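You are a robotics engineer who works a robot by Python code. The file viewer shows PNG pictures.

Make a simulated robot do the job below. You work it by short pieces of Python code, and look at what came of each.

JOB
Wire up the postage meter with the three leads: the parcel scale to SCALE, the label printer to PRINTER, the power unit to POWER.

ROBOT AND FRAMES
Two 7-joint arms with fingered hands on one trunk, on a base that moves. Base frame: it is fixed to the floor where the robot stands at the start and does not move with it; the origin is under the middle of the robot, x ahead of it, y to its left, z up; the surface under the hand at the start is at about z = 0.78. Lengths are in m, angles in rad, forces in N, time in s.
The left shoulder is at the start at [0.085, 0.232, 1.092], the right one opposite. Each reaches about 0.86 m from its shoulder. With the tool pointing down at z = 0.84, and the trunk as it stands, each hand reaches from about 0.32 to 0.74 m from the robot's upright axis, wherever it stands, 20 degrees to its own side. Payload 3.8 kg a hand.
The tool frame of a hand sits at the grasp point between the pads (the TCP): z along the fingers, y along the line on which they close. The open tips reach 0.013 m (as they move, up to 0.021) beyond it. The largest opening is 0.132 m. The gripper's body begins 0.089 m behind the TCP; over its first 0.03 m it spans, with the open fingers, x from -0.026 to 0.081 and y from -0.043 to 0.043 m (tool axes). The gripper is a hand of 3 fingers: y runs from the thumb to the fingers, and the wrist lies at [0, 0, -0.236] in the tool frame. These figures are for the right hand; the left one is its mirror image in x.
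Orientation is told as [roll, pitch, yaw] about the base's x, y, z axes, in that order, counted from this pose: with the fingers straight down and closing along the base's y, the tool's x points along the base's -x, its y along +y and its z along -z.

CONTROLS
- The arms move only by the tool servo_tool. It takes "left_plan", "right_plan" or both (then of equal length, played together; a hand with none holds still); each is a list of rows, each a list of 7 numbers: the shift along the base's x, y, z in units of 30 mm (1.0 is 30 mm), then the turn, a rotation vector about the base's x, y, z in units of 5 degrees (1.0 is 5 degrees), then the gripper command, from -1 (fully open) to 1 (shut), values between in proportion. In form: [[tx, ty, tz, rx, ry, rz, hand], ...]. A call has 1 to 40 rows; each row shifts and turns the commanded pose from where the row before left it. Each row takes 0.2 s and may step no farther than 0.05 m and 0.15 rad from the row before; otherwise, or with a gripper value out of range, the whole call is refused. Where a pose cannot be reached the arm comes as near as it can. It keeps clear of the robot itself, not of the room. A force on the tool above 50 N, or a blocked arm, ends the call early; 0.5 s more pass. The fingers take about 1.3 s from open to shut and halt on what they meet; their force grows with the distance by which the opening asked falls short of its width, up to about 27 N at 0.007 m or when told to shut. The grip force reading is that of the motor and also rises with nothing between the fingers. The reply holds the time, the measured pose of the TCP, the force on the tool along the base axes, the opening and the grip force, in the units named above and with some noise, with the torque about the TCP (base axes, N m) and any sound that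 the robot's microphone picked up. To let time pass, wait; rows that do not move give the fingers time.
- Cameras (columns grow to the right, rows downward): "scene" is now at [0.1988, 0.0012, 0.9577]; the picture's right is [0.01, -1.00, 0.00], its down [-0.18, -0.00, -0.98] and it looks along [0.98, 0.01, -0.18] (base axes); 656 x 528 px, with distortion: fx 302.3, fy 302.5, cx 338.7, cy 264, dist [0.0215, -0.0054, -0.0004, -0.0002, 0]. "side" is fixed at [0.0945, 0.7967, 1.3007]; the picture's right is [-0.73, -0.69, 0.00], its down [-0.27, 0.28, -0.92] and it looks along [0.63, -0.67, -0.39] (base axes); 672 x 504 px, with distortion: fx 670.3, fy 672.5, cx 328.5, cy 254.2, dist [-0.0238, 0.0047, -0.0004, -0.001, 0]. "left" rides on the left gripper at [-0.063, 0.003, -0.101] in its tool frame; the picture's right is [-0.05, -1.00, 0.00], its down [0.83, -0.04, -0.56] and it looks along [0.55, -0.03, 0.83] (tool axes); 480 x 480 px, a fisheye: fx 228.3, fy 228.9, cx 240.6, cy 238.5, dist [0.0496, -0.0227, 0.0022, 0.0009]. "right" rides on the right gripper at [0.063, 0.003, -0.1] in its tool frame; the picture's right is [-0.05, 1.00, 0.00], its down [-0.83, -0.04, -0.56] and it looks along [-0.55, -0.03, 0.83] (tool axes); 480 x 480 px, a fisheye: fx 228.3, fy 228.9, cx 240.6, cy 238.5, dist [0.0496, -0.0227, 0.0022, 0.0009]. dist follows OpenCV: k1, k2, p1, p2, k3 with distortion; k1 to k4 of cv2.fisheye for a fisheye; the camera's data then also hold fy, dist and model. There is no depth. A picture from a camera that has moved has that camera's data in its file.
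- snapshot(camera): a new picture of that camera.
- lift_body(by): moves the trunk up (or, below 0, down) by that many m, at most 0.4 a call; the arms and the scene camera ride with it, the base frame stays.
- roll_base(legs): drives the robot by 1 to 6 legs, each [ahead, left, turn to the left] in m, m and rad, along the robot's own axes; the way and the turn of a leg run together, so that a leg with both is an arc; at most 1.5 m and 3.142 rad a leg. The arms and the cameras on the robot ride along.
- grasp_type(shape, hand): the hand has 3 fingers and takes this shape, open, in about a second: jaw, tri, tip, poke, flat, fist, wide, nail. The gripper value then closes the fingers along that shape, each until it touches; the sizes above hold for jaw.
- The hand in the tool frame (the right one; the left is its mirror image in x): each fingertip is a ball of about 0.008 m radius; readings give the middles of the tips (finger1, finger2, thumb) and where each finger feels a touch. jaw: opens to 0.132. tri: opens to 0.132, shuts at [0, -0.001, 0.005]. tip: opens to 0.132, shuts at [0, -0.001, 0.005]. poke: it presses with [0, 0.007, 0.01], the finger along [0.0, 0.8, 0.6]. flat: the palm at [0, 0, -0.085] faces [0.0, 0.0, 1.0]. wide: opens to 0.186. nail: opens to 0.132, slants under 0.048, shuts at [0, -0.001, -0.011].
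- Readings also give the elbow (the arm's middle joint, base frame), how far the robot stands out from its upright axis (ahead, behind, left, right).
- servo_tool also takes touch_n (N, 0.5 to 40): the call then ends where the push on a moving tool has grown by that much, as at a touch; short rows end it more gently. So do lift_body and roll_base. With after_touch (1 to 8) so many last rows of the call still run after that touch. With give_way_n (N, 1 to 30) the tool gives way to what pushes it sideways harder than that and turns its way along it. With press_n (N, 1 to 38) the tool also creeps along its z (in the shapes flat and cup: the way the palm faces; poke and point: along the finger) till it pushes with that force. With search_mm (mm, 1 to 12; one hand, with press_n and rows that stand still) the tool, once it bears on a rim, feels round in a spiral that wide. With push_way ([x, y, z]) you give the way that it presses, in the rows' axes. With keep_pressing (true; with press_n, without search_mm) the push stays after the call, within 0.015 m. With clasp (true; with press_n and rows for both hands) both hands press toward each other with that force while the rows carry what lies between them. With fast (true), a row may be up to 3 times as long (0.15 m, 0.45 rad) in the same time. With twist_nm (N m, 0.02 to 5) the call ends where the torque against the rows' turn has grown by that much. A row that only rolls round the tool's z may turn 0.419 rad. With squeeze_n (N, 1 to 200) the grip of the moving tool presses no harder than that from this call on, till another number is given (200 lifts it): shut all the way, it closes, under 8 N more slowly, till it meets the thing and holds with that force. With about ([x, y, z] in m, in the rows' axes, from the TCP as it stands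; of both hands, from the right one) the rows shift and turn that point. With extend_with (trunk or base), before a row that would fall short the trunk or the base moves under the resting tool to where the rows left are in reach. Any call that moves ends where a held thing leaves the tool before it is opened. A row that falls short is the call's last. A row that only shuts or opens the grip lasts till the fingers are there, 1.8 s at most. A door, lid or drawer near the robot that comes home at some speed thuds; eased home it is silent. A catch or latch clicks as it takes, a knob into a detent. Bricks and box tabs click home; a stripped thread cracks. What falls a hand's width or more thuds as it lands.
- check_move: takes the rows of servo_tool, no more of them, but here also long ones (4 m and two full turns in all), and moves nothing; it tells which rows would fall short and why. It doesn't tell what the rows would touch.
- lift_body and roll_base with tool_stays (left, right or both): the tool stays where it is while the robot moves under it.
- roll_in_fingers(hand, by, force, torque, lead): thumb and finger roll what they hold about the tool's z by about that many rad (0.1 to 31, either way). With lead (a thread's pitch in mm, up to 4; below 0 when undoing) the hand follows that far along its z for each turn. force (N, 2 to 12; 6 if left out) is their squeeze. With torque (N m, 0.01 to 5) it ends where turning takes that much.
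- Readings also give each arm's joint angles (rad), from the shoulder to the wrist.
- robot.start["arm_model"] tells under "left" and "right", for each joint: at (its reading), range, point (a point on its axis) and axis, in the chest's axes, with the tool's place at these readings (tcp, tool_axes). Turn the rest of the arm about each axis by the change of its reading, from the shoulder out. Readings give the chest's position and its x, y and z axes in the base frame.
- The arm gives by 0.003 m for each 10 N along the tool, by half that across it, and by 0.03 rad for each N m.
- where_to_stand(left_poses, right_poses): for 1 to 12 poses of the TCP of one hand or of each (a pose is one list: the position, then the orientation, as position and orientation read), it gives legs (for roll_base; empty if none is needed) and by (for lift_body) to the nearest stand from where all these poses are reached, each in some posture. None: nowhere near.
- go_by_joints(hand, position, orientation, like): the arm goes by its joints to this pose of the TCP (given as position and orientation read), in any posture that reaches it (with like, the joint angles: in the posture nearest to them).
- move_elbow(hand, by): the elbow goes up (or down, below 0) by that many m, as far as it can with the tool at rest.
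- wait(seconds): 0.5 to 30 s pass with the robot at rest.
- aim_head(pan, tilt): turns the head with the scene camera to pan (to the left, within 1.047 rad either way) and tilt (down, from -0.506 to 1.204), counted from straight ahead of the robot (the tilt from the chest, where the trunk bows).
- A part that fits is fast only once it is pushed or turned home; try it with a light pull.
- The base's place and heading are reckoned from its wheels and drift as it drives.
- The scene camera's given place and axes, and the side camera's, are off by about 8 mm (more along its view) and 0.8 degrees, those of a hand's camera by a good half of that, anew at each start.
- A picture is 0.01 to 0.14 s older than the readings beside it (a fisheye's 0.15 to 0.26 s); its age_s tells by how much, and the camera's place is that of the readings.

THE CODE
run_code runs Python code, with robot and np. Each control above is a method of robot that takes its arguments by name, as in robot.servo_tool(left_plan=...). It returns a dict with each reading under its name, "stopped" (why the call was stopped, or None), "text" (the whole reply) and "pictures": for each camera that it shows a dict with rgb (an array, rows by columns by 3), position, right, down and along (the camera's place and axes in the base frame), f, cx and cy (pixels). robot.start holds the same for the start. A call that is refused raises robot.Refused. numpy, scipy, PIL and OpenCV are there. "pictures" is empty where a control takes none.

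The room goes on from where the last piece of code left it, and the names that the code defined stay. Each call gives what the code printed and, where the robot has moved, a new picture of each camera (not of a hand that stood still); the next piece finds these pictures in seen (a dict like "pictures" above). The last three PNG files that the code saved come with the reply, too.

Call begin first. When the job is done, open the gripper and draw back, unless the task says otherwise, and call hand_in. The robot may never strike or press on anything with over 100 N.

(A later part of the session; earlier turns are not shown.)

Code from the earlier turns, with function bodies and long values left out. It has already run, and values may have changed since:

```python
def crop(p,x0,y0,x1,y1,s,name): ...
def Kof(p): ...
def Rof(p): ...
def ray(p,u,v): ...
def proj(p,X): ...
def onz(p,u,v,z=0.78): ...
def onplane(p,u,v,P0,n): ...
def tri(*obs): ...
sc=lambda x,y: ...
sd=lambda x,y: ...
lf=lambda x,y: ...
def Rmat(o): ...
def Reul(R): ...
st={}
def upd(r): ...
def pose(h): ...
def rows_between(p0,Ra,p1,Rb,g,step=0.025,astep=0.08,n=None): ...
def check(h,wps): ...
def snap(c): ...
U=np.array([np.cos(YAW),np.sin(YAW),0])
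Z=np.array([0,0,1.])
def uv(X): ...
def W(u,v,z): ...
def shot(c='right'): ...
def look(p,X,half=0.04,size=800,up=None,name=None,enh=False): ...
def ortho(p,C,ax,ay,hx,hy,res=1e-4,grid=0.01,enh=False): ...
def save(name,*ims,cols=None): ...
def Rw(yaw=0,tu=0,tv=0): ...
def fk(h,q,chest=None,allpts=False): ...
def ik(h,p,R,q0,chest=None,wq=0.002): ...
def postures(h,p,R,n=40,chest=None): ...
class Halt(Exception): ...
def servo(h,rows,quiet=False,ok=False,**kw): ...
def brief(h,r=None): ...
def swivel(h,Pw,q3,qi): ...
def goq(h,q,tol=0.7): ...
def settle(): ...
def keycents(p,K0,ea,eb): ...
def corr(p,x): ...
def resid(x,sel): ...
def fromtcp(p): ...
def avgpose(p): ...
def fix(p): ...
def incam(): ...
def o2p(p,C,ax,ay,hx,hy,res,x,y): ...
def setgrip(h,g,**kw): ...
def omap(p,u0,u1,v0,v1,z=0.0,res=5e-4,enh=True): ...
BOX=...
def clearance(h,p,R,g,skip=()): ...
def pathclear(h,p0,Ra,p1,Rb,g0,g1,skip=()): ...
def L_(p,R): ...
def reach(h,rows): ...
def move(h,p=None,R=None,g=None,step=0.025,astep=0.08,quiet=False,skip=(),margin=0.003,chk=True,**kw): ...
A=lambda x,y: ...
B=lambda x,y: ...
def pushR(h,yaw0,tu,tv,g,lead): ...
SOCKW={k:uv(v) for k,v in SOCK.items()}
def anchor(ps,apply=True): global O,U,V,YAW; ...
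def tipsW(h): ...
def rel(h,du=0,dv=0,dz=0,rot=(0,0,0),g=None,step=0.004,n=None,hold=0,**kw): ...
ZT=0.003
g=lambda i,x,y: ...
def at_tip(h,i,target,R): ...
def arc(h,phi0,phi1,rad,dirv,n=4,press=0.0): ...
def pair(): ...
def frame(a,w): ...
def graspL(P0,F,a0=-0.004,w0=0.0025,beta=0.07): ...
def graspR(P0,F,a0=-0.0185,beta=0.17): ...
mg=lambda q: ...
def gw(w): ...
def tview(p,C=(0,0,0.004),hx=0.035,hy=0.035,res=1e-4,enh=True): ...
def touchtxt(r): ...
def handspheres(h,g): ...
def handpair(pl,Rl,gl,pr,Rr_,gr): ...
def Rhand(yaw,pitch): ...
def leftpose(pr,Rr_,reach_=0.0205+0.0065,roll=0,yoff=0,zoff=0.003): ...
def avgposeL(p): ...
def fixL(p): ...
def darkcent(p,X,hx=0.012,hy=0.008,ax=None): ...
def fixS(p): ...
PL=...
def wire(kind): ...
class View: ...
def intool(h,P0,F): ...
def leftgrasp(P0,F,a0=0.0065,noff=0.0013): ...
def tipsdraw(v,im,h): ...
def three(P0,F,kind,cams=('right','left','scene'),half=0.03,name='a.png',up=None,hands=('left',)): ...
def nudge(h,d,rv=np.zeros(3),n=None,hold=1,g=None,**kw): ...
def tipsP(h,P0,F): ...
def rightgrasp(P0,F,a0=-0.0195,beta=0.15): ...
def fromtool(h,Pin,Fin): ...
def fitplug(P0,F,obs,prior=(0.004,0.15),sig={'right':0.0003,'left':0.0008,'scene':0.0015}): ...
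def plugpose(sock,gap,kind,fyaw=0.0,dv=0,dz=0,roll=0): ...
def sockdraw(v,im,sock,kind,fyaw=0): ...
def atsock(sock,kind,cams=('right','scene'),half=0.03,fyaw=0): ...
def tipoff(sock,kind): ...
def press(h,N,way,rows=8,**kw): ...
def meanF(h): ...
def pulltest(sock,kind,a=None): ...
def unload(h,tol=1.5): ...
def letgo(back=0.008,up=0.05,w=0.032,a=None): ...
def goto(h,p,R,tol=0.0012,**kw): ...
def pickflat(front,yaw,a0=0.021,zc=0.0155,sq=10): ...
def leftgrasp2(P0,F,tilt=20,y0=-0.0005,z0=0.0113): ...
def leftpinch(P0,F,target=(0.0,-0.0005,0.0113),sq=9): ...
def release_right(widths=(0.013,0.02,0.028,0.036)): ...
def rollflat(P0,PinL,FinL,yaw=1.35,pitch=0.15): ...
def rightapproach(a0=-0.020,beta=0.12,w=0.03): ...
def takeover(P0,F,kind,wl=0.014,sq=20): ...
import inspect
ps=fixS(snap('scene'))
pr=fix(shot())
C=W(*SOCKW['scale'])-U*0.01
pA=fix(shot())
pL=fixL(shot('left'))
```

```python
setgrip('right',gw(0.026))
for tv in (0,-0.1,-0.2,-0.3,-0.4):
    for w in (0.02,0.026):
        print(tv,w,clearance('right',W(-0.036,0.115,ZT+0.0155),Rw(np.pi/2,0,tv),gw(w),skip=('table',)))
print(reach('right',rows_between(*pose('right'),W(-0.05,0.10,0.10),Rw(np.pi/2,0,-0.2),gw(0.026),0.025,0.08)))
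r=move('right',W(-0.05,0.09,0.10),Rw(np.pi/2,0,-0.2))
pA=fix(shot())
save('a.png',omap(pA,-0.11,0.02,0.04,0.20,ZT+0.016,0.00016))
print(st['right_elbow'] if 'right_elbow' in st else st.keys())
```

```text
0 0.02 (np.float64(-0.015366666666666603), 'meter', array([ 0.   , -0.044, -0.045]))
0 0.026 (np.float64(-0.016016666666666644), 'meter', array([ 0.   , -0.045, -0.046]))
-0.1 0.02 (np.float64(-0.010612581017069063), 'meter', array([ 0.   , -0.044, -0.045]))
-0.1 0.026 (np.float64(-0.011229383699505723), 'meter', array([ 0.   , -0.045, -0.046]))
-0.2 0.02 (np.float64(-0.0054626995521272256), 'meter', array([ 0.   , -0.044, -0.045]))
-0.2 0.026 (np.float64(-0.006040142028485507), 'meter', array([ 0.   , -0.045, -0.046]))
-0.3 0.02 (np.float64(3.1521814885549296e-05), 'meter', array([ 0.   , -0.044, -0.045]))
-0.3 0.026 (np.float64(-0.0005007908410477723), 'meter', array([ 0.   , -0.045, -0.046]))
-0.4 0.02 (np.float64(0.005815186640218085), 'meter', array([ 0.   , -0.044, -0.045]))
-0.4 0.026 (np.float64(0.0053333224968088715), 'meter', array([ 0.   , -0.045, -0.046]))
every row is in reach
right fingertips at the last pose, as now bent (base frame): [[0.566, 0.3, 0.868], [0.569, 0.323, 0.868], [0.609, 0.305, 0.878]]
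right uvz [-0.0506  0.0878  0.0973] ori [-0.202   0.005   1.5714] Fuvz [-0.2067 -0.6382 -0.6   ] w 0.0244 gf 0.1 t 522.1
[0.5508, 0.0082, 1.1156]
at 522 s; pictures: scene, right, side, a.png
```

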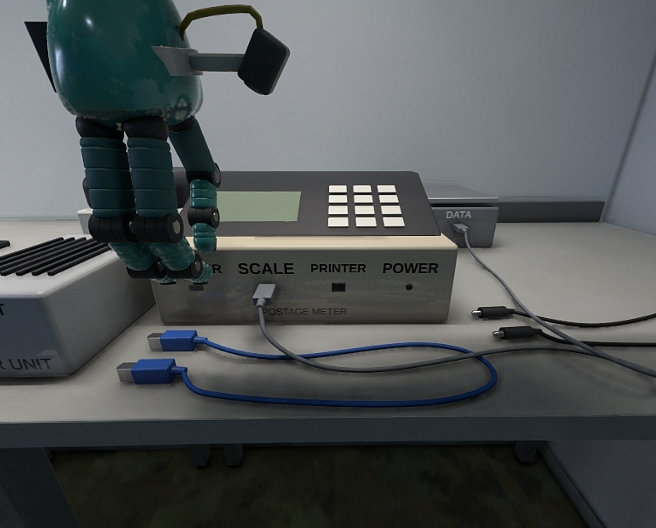

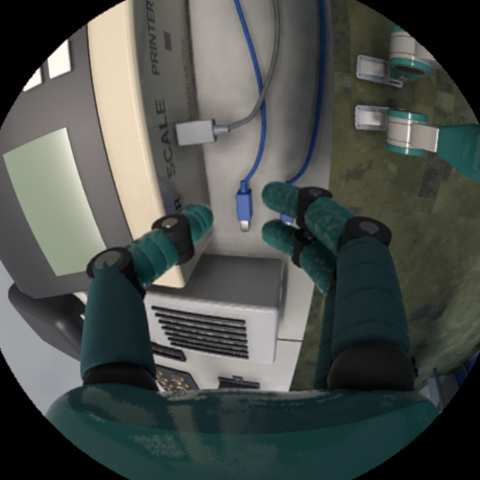

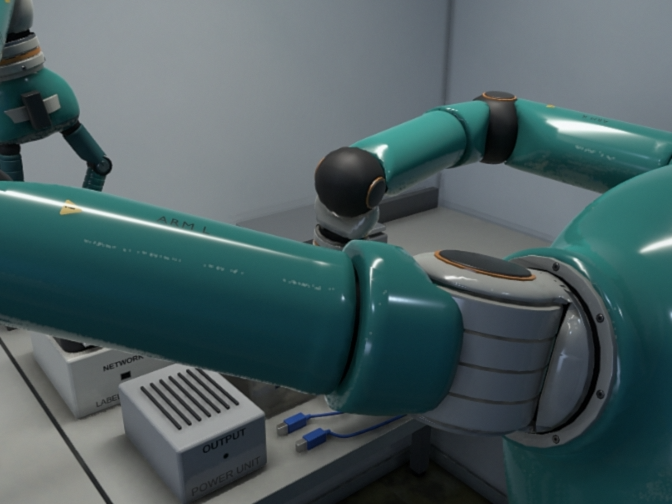

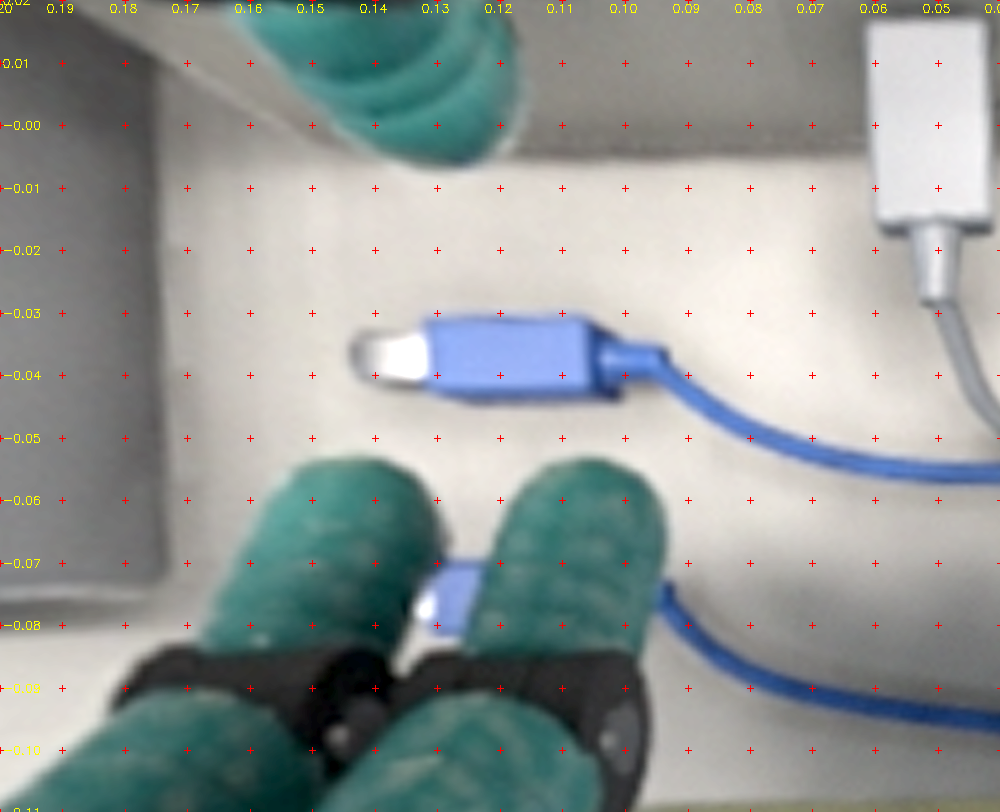

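```python
setgrip('right',gw(0.024))
r=move('right',W(-0.0755,0.105,0.075),Rw(np.pi/2),step=0.012)
r=goto('right',W(-0.0755,0.111,0.045),Rw(np.pi/2),step=0.008)
pA=fix(shot())
save('a.png',omap(pA,-0.11,-0.02,0.07,0.16,ZT+0.016,0.0001))
print(clearance('right',W(-0.0755,0.111,ZT+0.0155),Rw(np.pi/2),gw(0.024),skip=('table',)))
```

```text
right uvz [-0.0749  0.1073  0.0773] ori [0.001  0.001  1.5714] Fuvz [ 1.0697 -1.0516  0.1   ] w 0.0229 gf 0.0 t 523.6
right uvz [-0.0757  0.1112  0.0451] ori [-0.001   0.001   1.5714] Fuvz [ 0.3805  0.1588 -0.5   ] w 0.0229 gf 0.1 t 526.2 | left_mean force: [0.27, -0.21, 0.06] | right_mean force: [0.0, 0.25, 0.05]
(np.float64(0.023700000000000054), 'meter', array([ 0.   , -0.045, -0.046]))
at 526 s; pictures: scene, right, side, a.png
```

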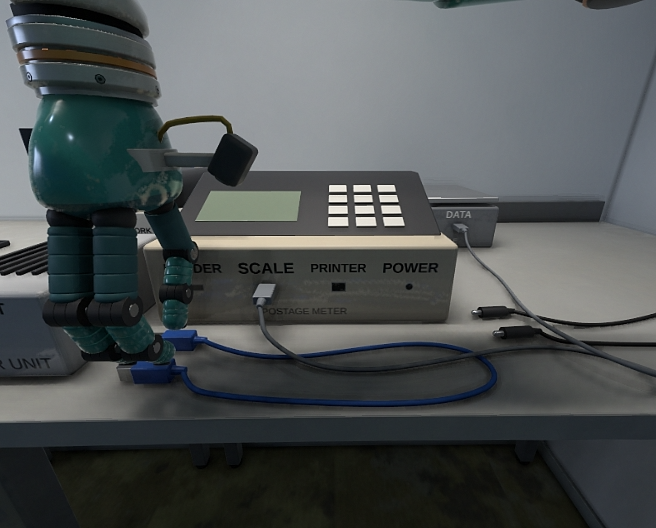

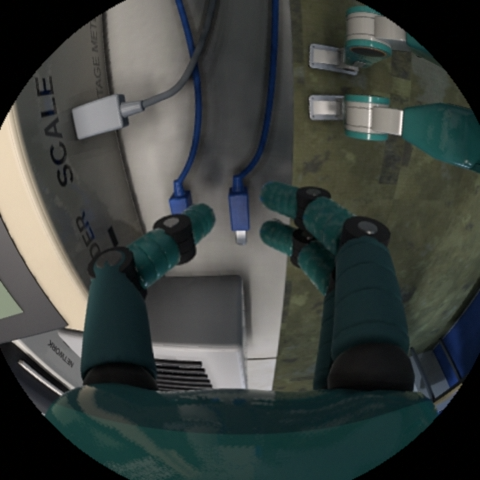

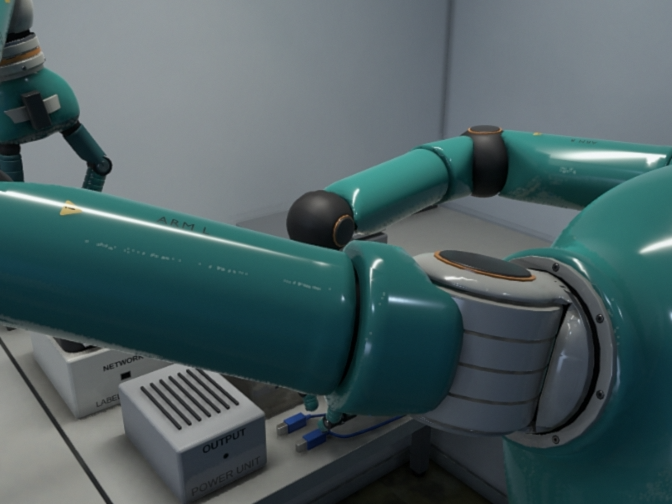

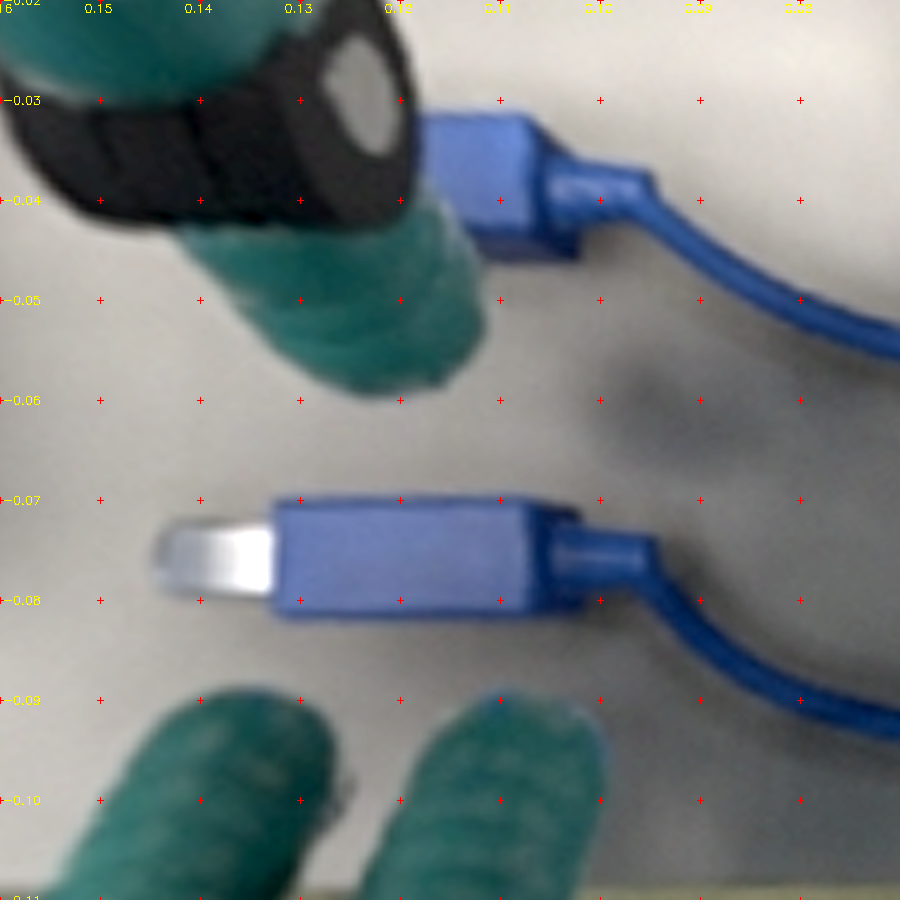

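```python
PinR,FinR=pickflat((-0.0757,0.1327),np.pi/2,a0=0.018)
print(PinR,FinR)
```

```text
right uvz [-0.0753  0.1132  0.0182] ori [ 0.     -0.008   1.5714] Fuvz [0.2966 0.045  0.    ] w 0.0229 gf 0.1 t 529.5 | left_mean force: [0.21, -0.09, -0.03] | right_mean force: [-0.3, -0.25, -0.23]
right uvz [-0.0755  0.1133  0.0185] ori [ 0.     -0.008   1.5714] Fuvz [0.4584 0.9797 0.3   ] w 0.0043 gf 9.5 t 531.7 | left_mean force: [-0.09, 0.1, 0.17] | right_mean force: [0.21, 0.19, 0.67] | right_touch: [[0.0084, 0.005, 0.0087], [-0.0111, 0.0066, 0.006], [-0.0009, -0.0065, 0.006]]
[[0.0122, 0.0089, 0.0054], [-0.0121, 0.0115, 0.0059], [0.0002, -0.0133, 0.0037]]
[-0.0194  0.0002  0.0077] [[-1.     -0.008   0.0006]
 [-0.0006  0.     -1.    ]
 [ 0.008  -1.     -0.    ]]
at 534 s; pictures: scene, right, side, b.png
```

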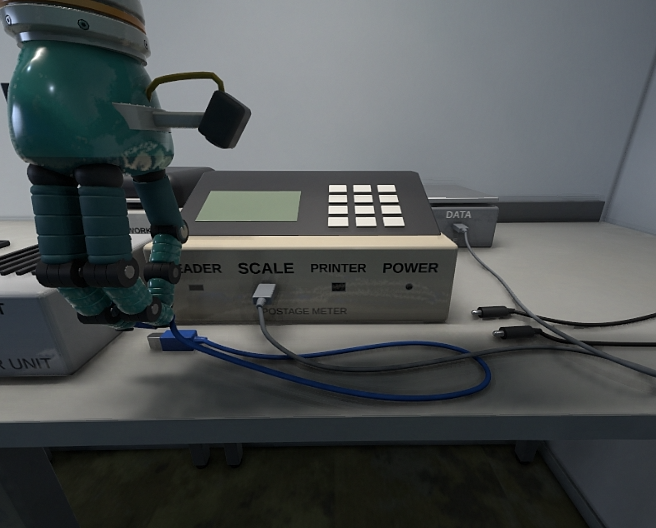

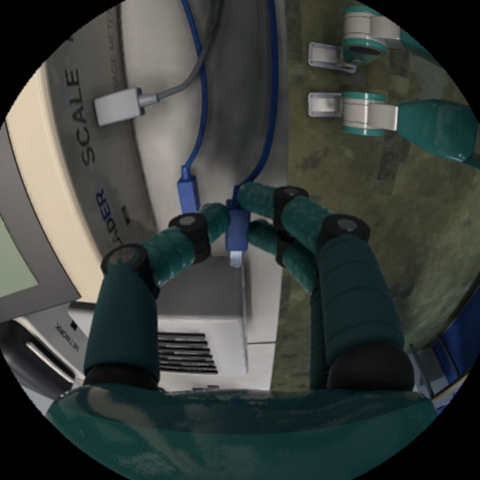

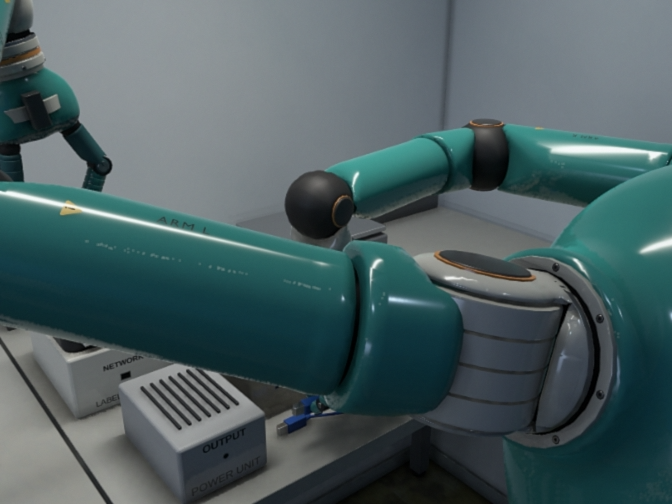

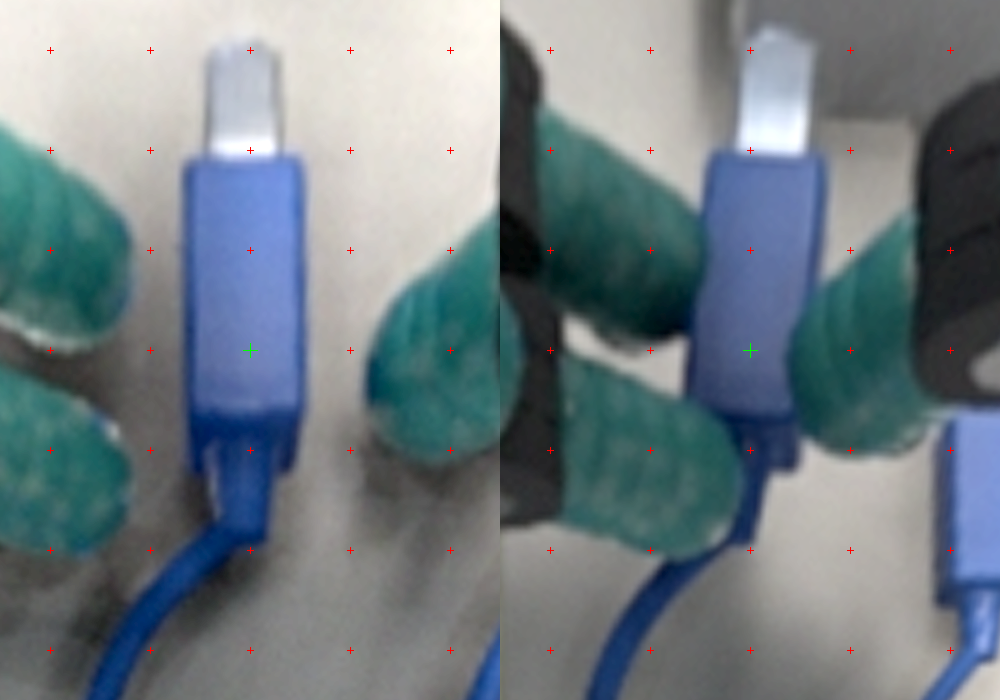

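```python
r=move('right',W(-0.06,0.08,0.15),Rw(np.pi/2),step=0.015,quiet=True)
r=move('right',W(0.04,-0.14,0.185),Rhand(1.35,0.55),step=0.015)
r=move('left',W(0.07,0.10,0.27),Rw(1.35,-0.9,0),g=gw(0.016))
pl,Rl=leftpose(*pose('right'),reach_=0.07,zoff=0.008)
print(uv(pl),handpair(pl,Rl,gw(0.016),*pose('right'),0.8))
r=goto('left',pl,Rl)
P0,F=fromtool('right',PinR,FinR)
vR,vL,vS=three(P0,F,'rj')
```

```text
right uvz [ 0.0406 -0.1405  0.1847] ori [ 0.002  -0.548   1.3494] Fuvz [-0.2127  0.0689 -0.4   ] w 0.0039 gf 10.0 t 539.3 | right_touch: [[0.0096, 0.0051, 0.0082], [-0.0113, 0.0058, 0.005], [-0.0013, -0.0061, 0.0052]]
left uvz [0.0695 0.1002 0.2715] ori [-0.274   0.867   1.2194] Fuvz [ 0.3026 -0.6621 -0.9   ] w 0.0166 gf 0.2 t 543.4 | right_touch: [[0.0097, 0.0047, 0.0077], [-0.0114, 0.0061, 0.005], [-0.0005, -0.0062, 0.0044]]
[ 0.055  -0.0742  0.2165] 0.03963041038763272
left uvz [ 0.0553 -0.0746  0.2165] ori [0.003  1.027  1.3484] Fuvz [-0.2666 -0.2427 -0.1   ] w 0.0166 gf 0.0 t 546.0 | right_touch: [[0.009, 0.0047, 0.008], [-0.0116, 0.0059, 0.0051], [-0.0011, -0.0057, 0.0042]]
at 546 s; pictures: scene, right, left, side, a.png
```

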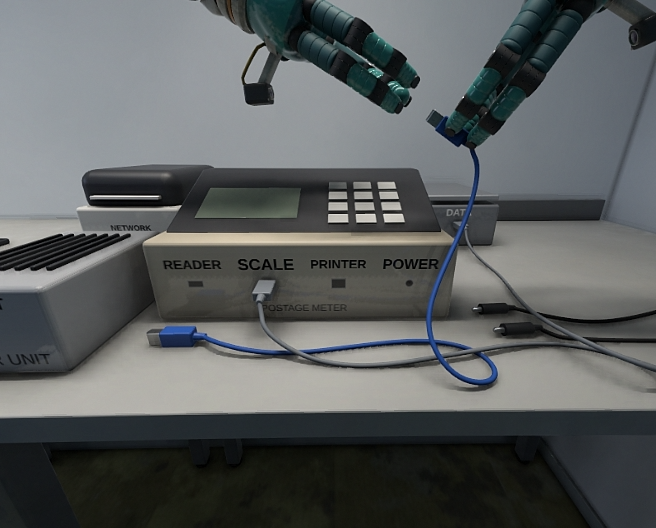

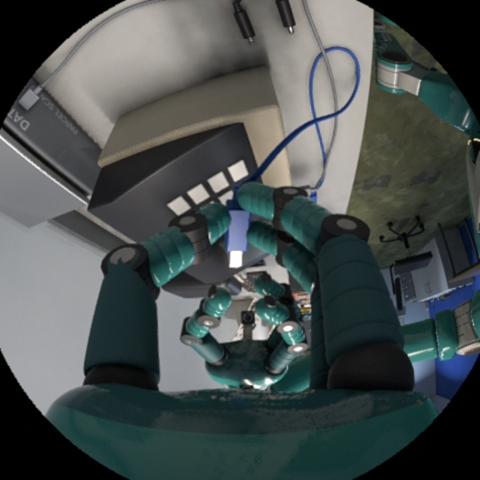

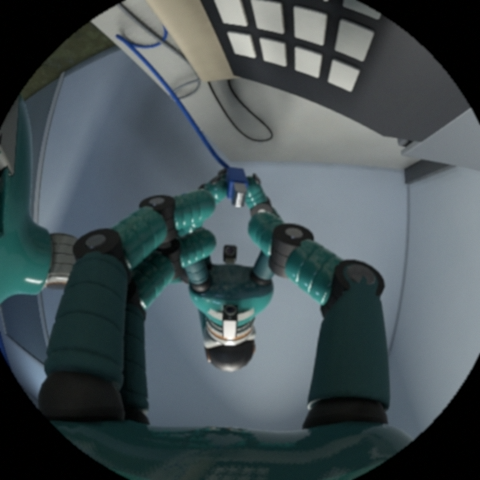

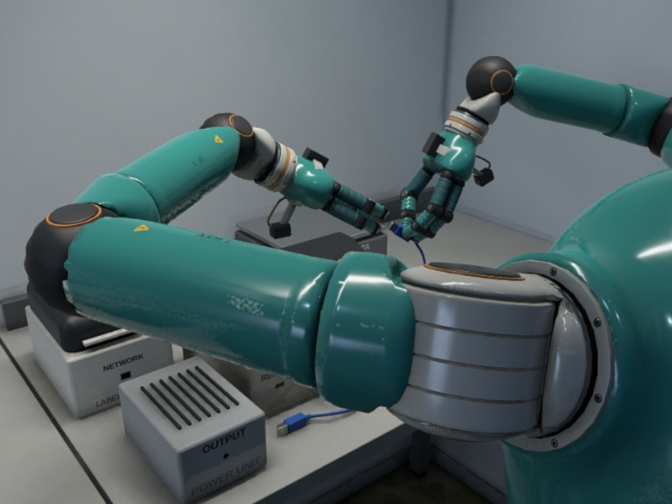

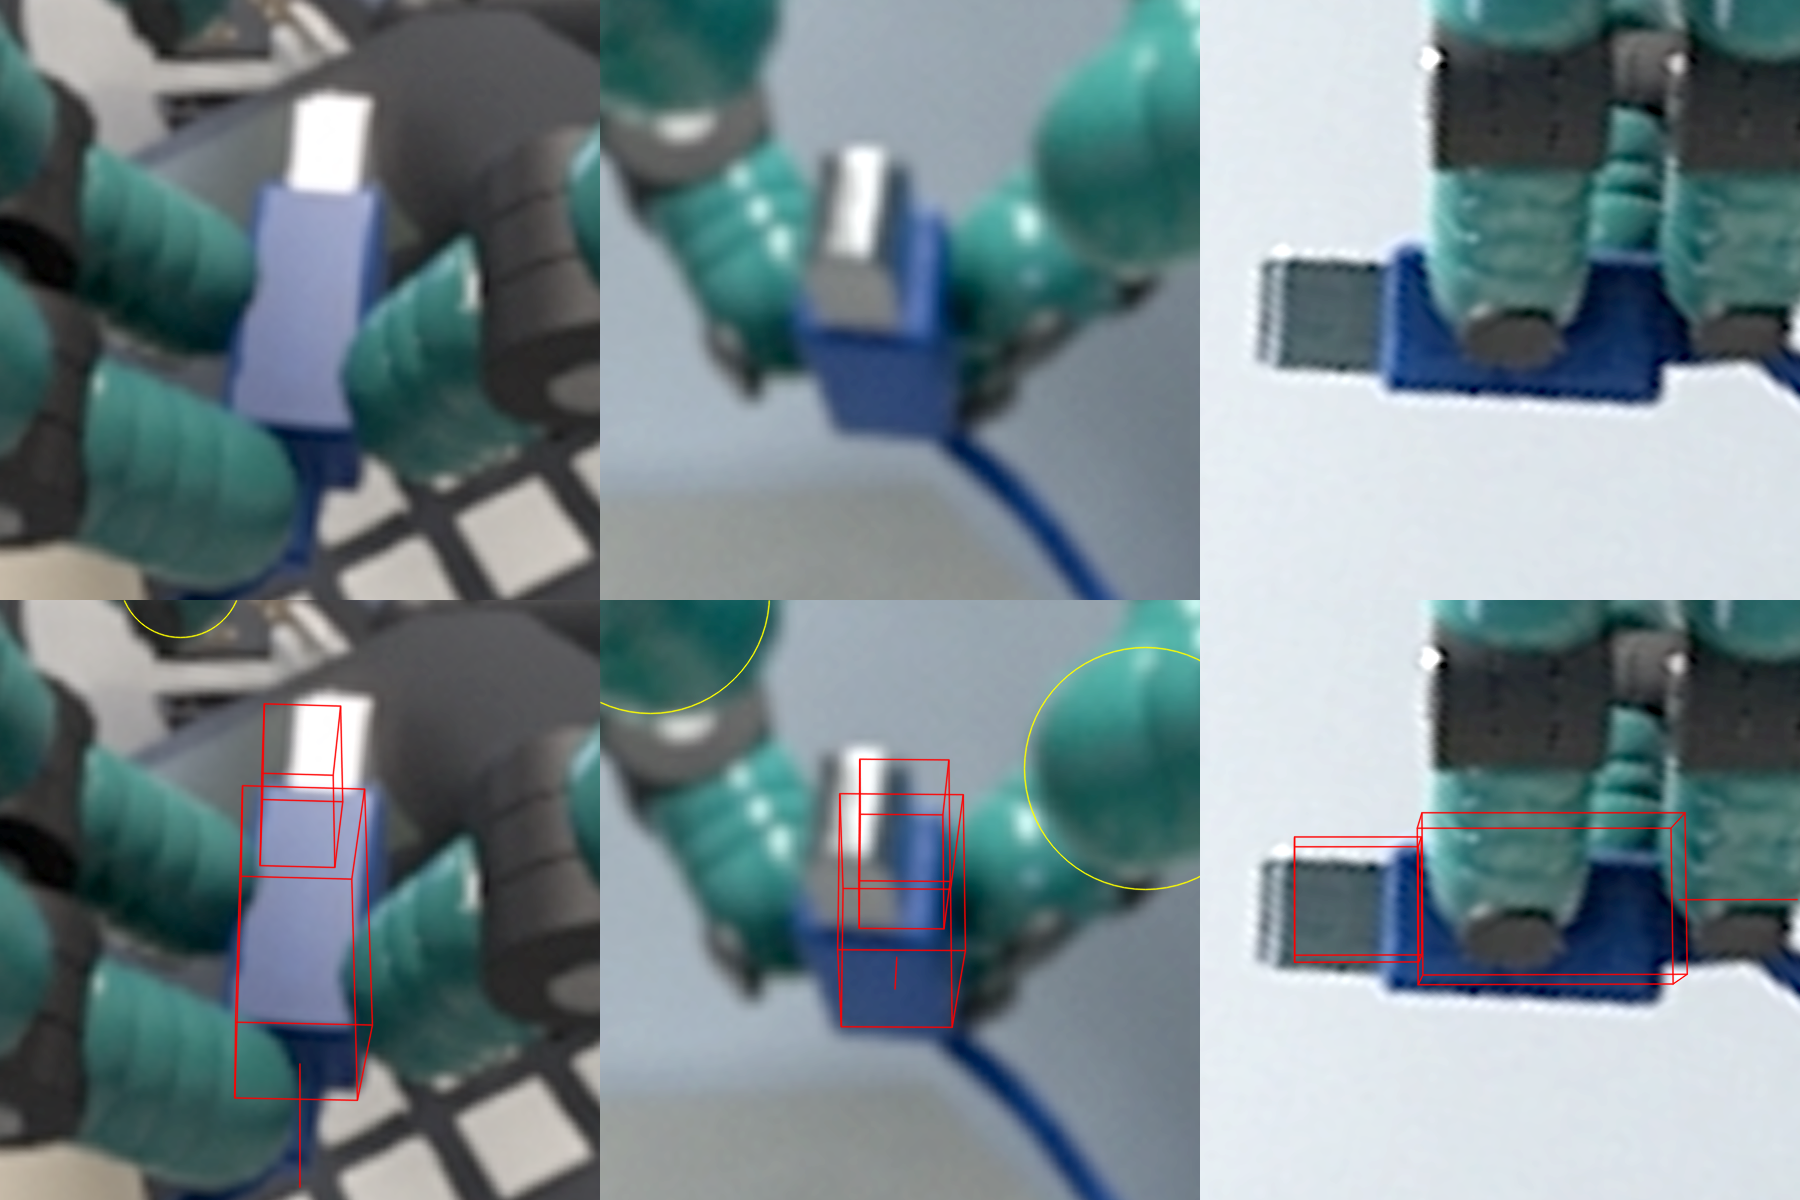

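```python
obs=[(vR,(0,8,-6),(262,186)),(vR,(0,8,6),(384,189)),(vR,(-26,8,-6),(228,420)),(vR,(-26,8,6),(355,431)),(vR,(11,5.85,-4),(296,97)),(vR,(11,5.85,4),(374,99)),
(vL,(0,-8,6),(200,333)),(vL,(0,-8,-6),(348,340)),(vL,(0,8,-6),(347,210)),(vL,(-26,-8,6),(235,432)),(vL,(-26,-8,-6),(358,436)),
(vS,(0,8,-6),(193,248)),(vS,(0,-8,-6),(186,390)),(vS,(-26,-8,-6),(462,403)),(vS,(12.5,5.85,-2),(62,260)),(vS,(12.5,-5.85,-2),(58,366))]
P0,F=fitplug(P0,F,obs)
PinR,FinR=intool('right',P0,F);print(PinR,FinR.round(3),tipsP('right',P0,F))
save('a.png',*[v.drawn(P0,F,'rj') for v in (vR,vL,vS)])
for t in (10,15,20):
  for z0 in (0.0113,0.013):
    pl,Rl=leftgrasp2(P0,F,tilt=t,z0=z0)
    tp=[(F.T@(pl+Rl@np.array(q)-P0)*1000).round(1).tolist() for q in ([0.012,0.0095,0.0048],[-0.012,0.0095,0.0048],[0,-0.0115,0.004])]
    print(t,z0,round(handpair(pl,Rl,gw(0.016),*pose('right'),gw(0.01)),4),tp)
```

```text
fit shift [0.9 0.2 2.5] turn a,w,n [-4.5 -6.2  3.4] view offs [ 0.1  0.   0.3 -0.2 -1.7  1.6] res mm [ 0.  -0.7 -0.1 -0.2 -0.2 -0.2  0.5 -0.1 -0.1  0.8 -0.2  1.1  0.7  0.5 -1.3  0.3 -0.  -2.   0.6 -0.1 -0.6 -0.  -0.1 -1.5 -0.2  0.4 -1.4  0.5  0.8 -1.   0.6
  0.1]
[-0.0202 -0.0022  0.0074] [[-0.993  0.046  0.111]
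 [-0.107  0.081 -0.991]
 [-0.055 -0.996 -0.075]] [[-33.7, 4.9, -7.0], [-9.9, 2.6, -13.9], [-18.2, 3.5, 12.3]]
10 0.0113 0.0012 [[8.1, 12.0, -8.7], [8.1, -12.0, -8.7], [5.3, -0.0, 12.1]]
10 0.013 0.0029 [[9.8, 12.0, -8.4], [9.8, -12.0, -8.4], [7.0, 0.0, 12.4]]
15 0.0113 0.0026 [[8.9, 12.0, -8.0], [8.9, -12.0, -8.0], [4.2, -0.0, 12.5]]
15 0.013 0.0043 [[10.5, 12.0, -7.5], [10.5, -12.0, -7.5], [5.8, -0.0, 13.0]]
20 0.0113 0.0034 [[9.5, 12.0, -7.2], [9.5, -12.0, -7.2], [3.1, -0.0, 12.8]]
20 0.013 0.0051 [[11.1, 12.0, -6.6], [11.1, -12.0, -6.6], [4.7, -0.0, 13.4]]
at 546 s; pictures: a.png
```

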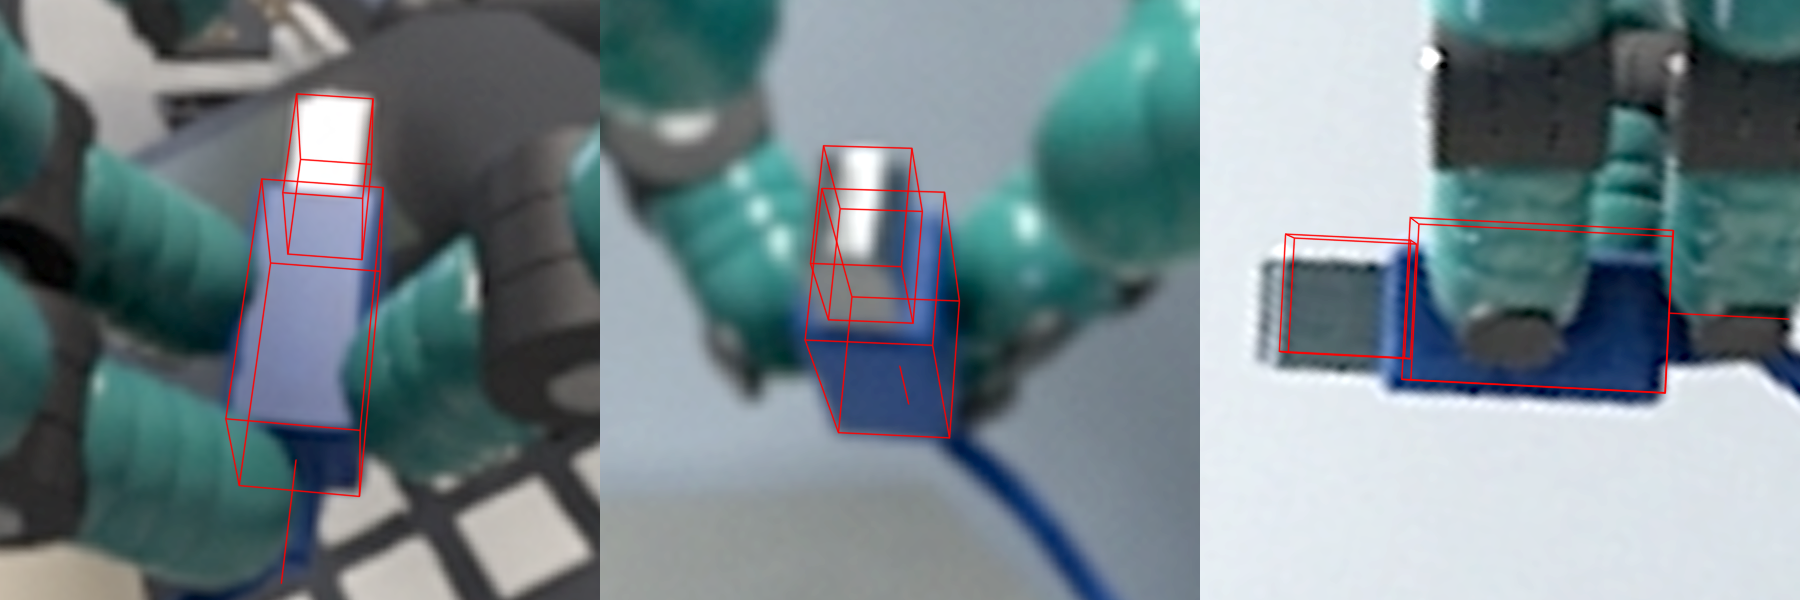

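```python
TILT,Z0=13,0.0122
setgrip('left',gw(0.017))
P0,F=fromtool('right',PinR,FinR)
pl,Rl=leftgrasp2(P0,F,tilt=TILT,z0=Z0)
r=move('left',pl-Rl[:,2]*0.03,Rl,step=0.01,quiet=True)
r=goto('left',pl-Rl[:,2]*0.012,Rl,step=0.004,chk=False)
P0,F=fromtool('right',PinR,FinR)
print(intool('left',P0,F),tipsP('left',P0,F))
vR,vL,vS=three(P0,F,'rj')
```

```text
left uvz [ 0.0594 -0.1037  0.2007] ori [0.219  0.974  1.2094] Fuvz [-0.9048 -0.036  -0.2   ] w 0.0178 gf 0.0 t 550.0 | left_mean force: [-0.79, 0.1, 0.41] | right_mean force: [0.34, -0.04, -0.18] | right_touch: [[0.0092, 0.0053, 0.0078], [-0.0117, 0.0064, 0.0046], [-0.0015, -0.0066, 0.0048]]
(array([0.0012, 0.0007, 0.0238]), array([[ 0.0021,  1.    ,  0.    ],
       [ 0.2255, -0.0005, -0.9742],
       [-0.9742,  0.002 , -0.2255]])) [[21.6, -13.6, -10.4], [22.0, 11.4, -10.8], [15.3, -1.4, 23.7]]
at 550 s; pictures: scene, left, side, a.png
```

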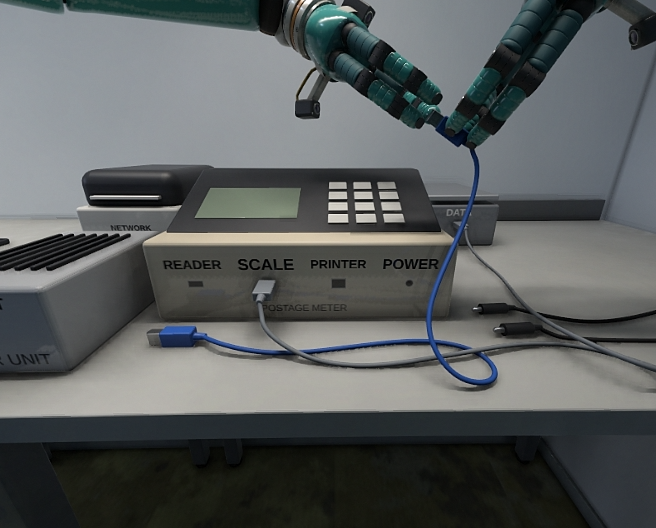

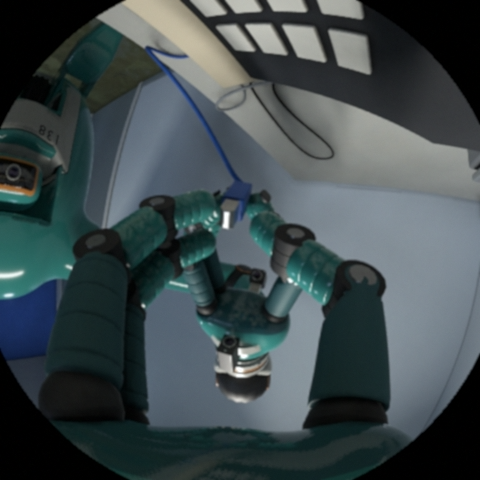

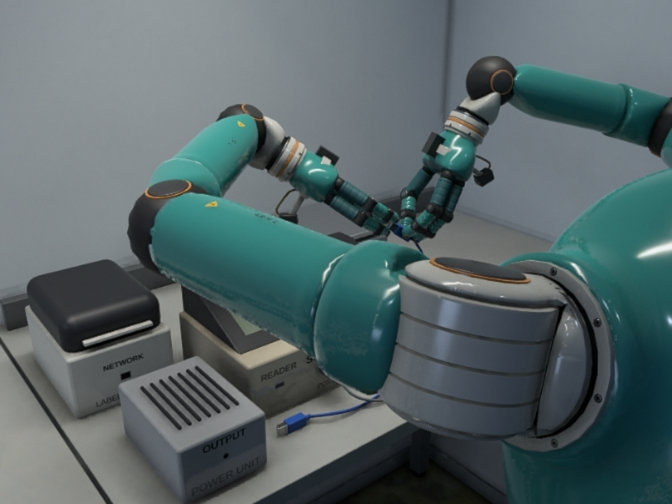

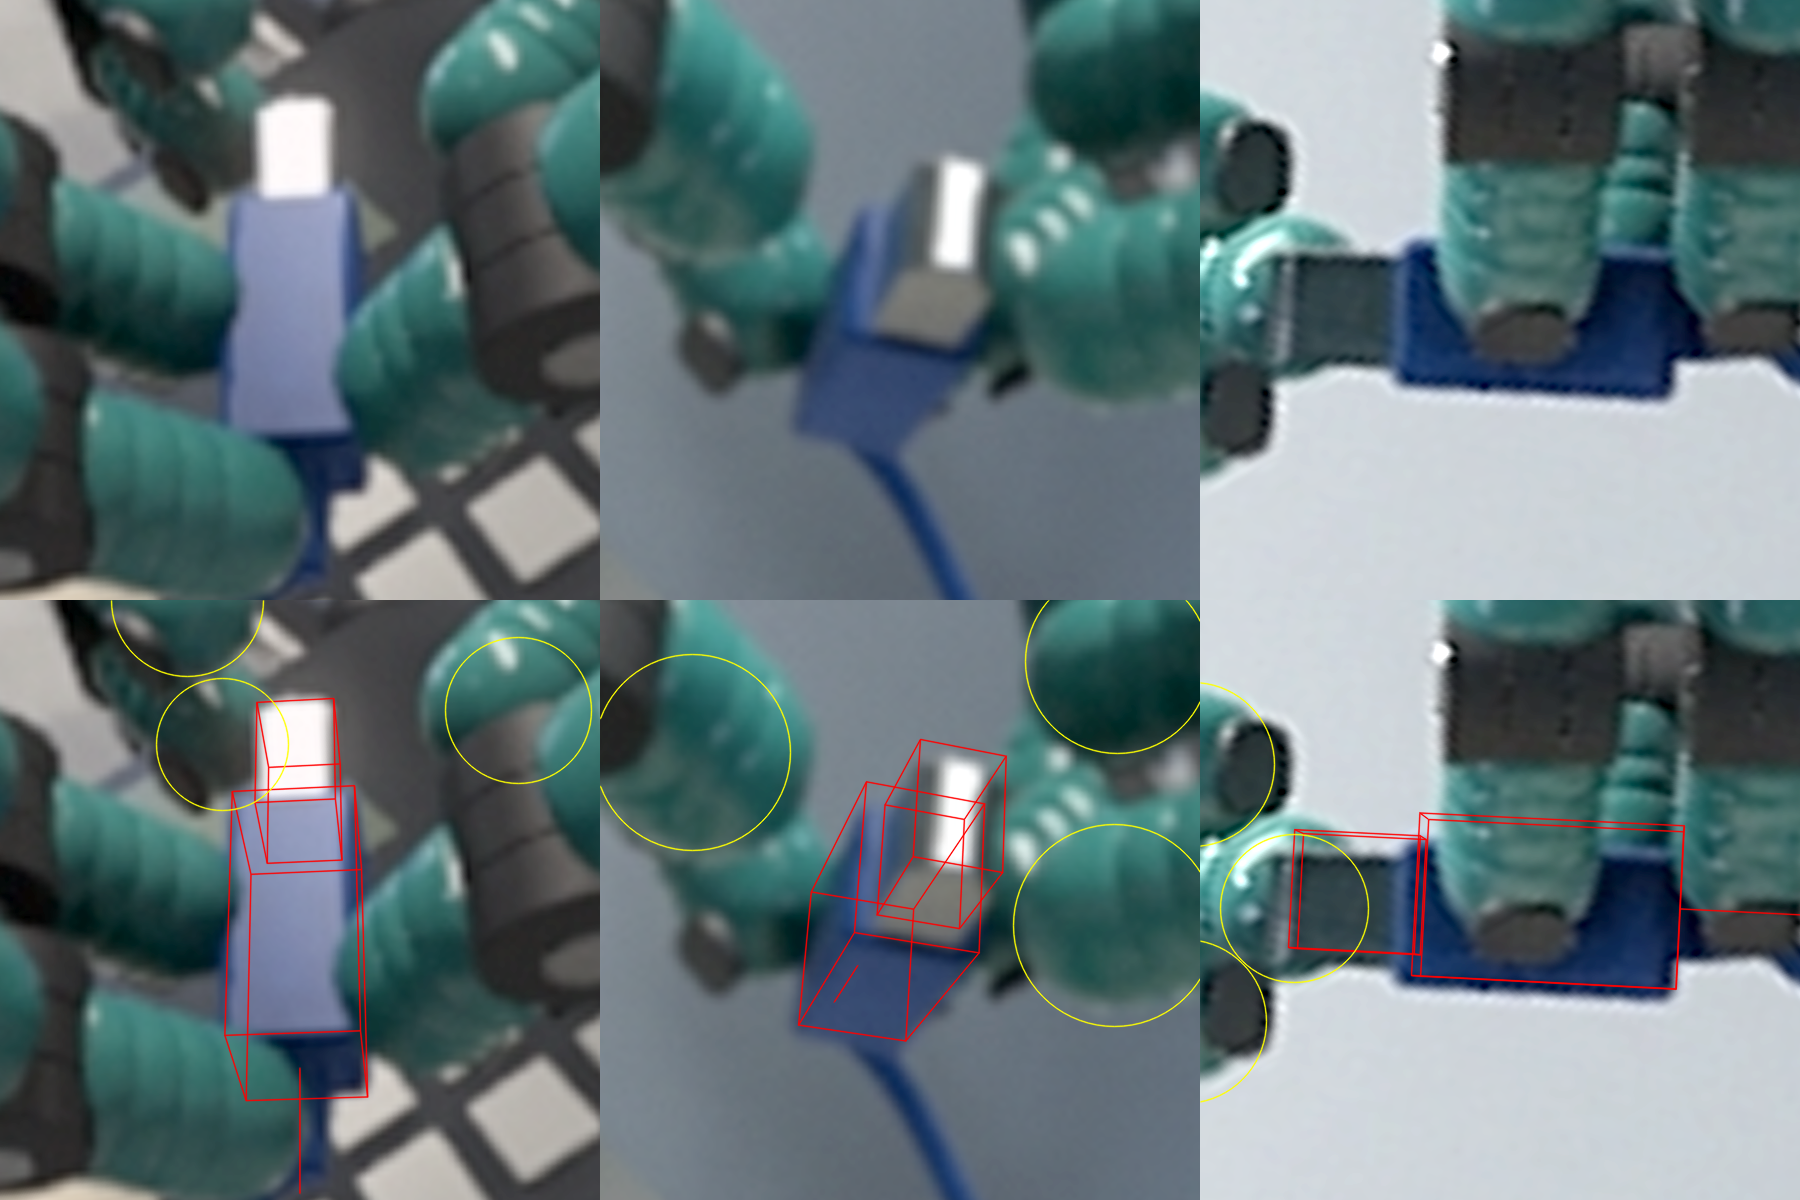

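```python
leftpinch(P0,F,target=(0.0,-0.001,Z0))
PinL,FinL=intool('left',P0,F);print(PinL,st['left_finger_force'])
vR,vL,vS=three(P0,F,'rj')
```

```text
[-2.  -2.9 12.3] [[11.2, -10.4, -16.5], [11.7, 14.6, -16.8], [4.9, 1.8, 17.7]]  [-0.4, 0.1, -0.5]
[ 0.5 -0.4 12.9] [[11.2, -12.9, -13.9], [11.6, 12.1, -14.3], [4.8, -0.7, 20.2]]  [-0.4, 0.4, -0.1]
left uvz [ 0.0534 -0.111   0.1958] ori [0.219  0.976  1.2084] Fuvz [ 0.4854 -0.5333  1.3   ] w 0.0014 gf 6.2 t 554.6 | left_mean force: [1.22, -0.14, 0.37] | left_touch: [[-0.0072, 0.0062, 0.0046], [0.0041, 0.0038, 0.0041], [-0.0014, -0.0027, 0.0062]] | right_mean force: [-1.08, 0.4, -0.33] | right_touch: [[0.0089, 0.0055, 0.0082], [-0.0102, 0.007, 0.0054], [-0.0013, -0.0057, 0.005]]
[[9.5, -12.1, -8.5], [9.6, 11.4, -1.6], [7.4, -0.0, 11.2]]
[ 0.0002 -0.0001  0.0133] 6.2
at 555 s; pictures: scene, left, side, a.png
```

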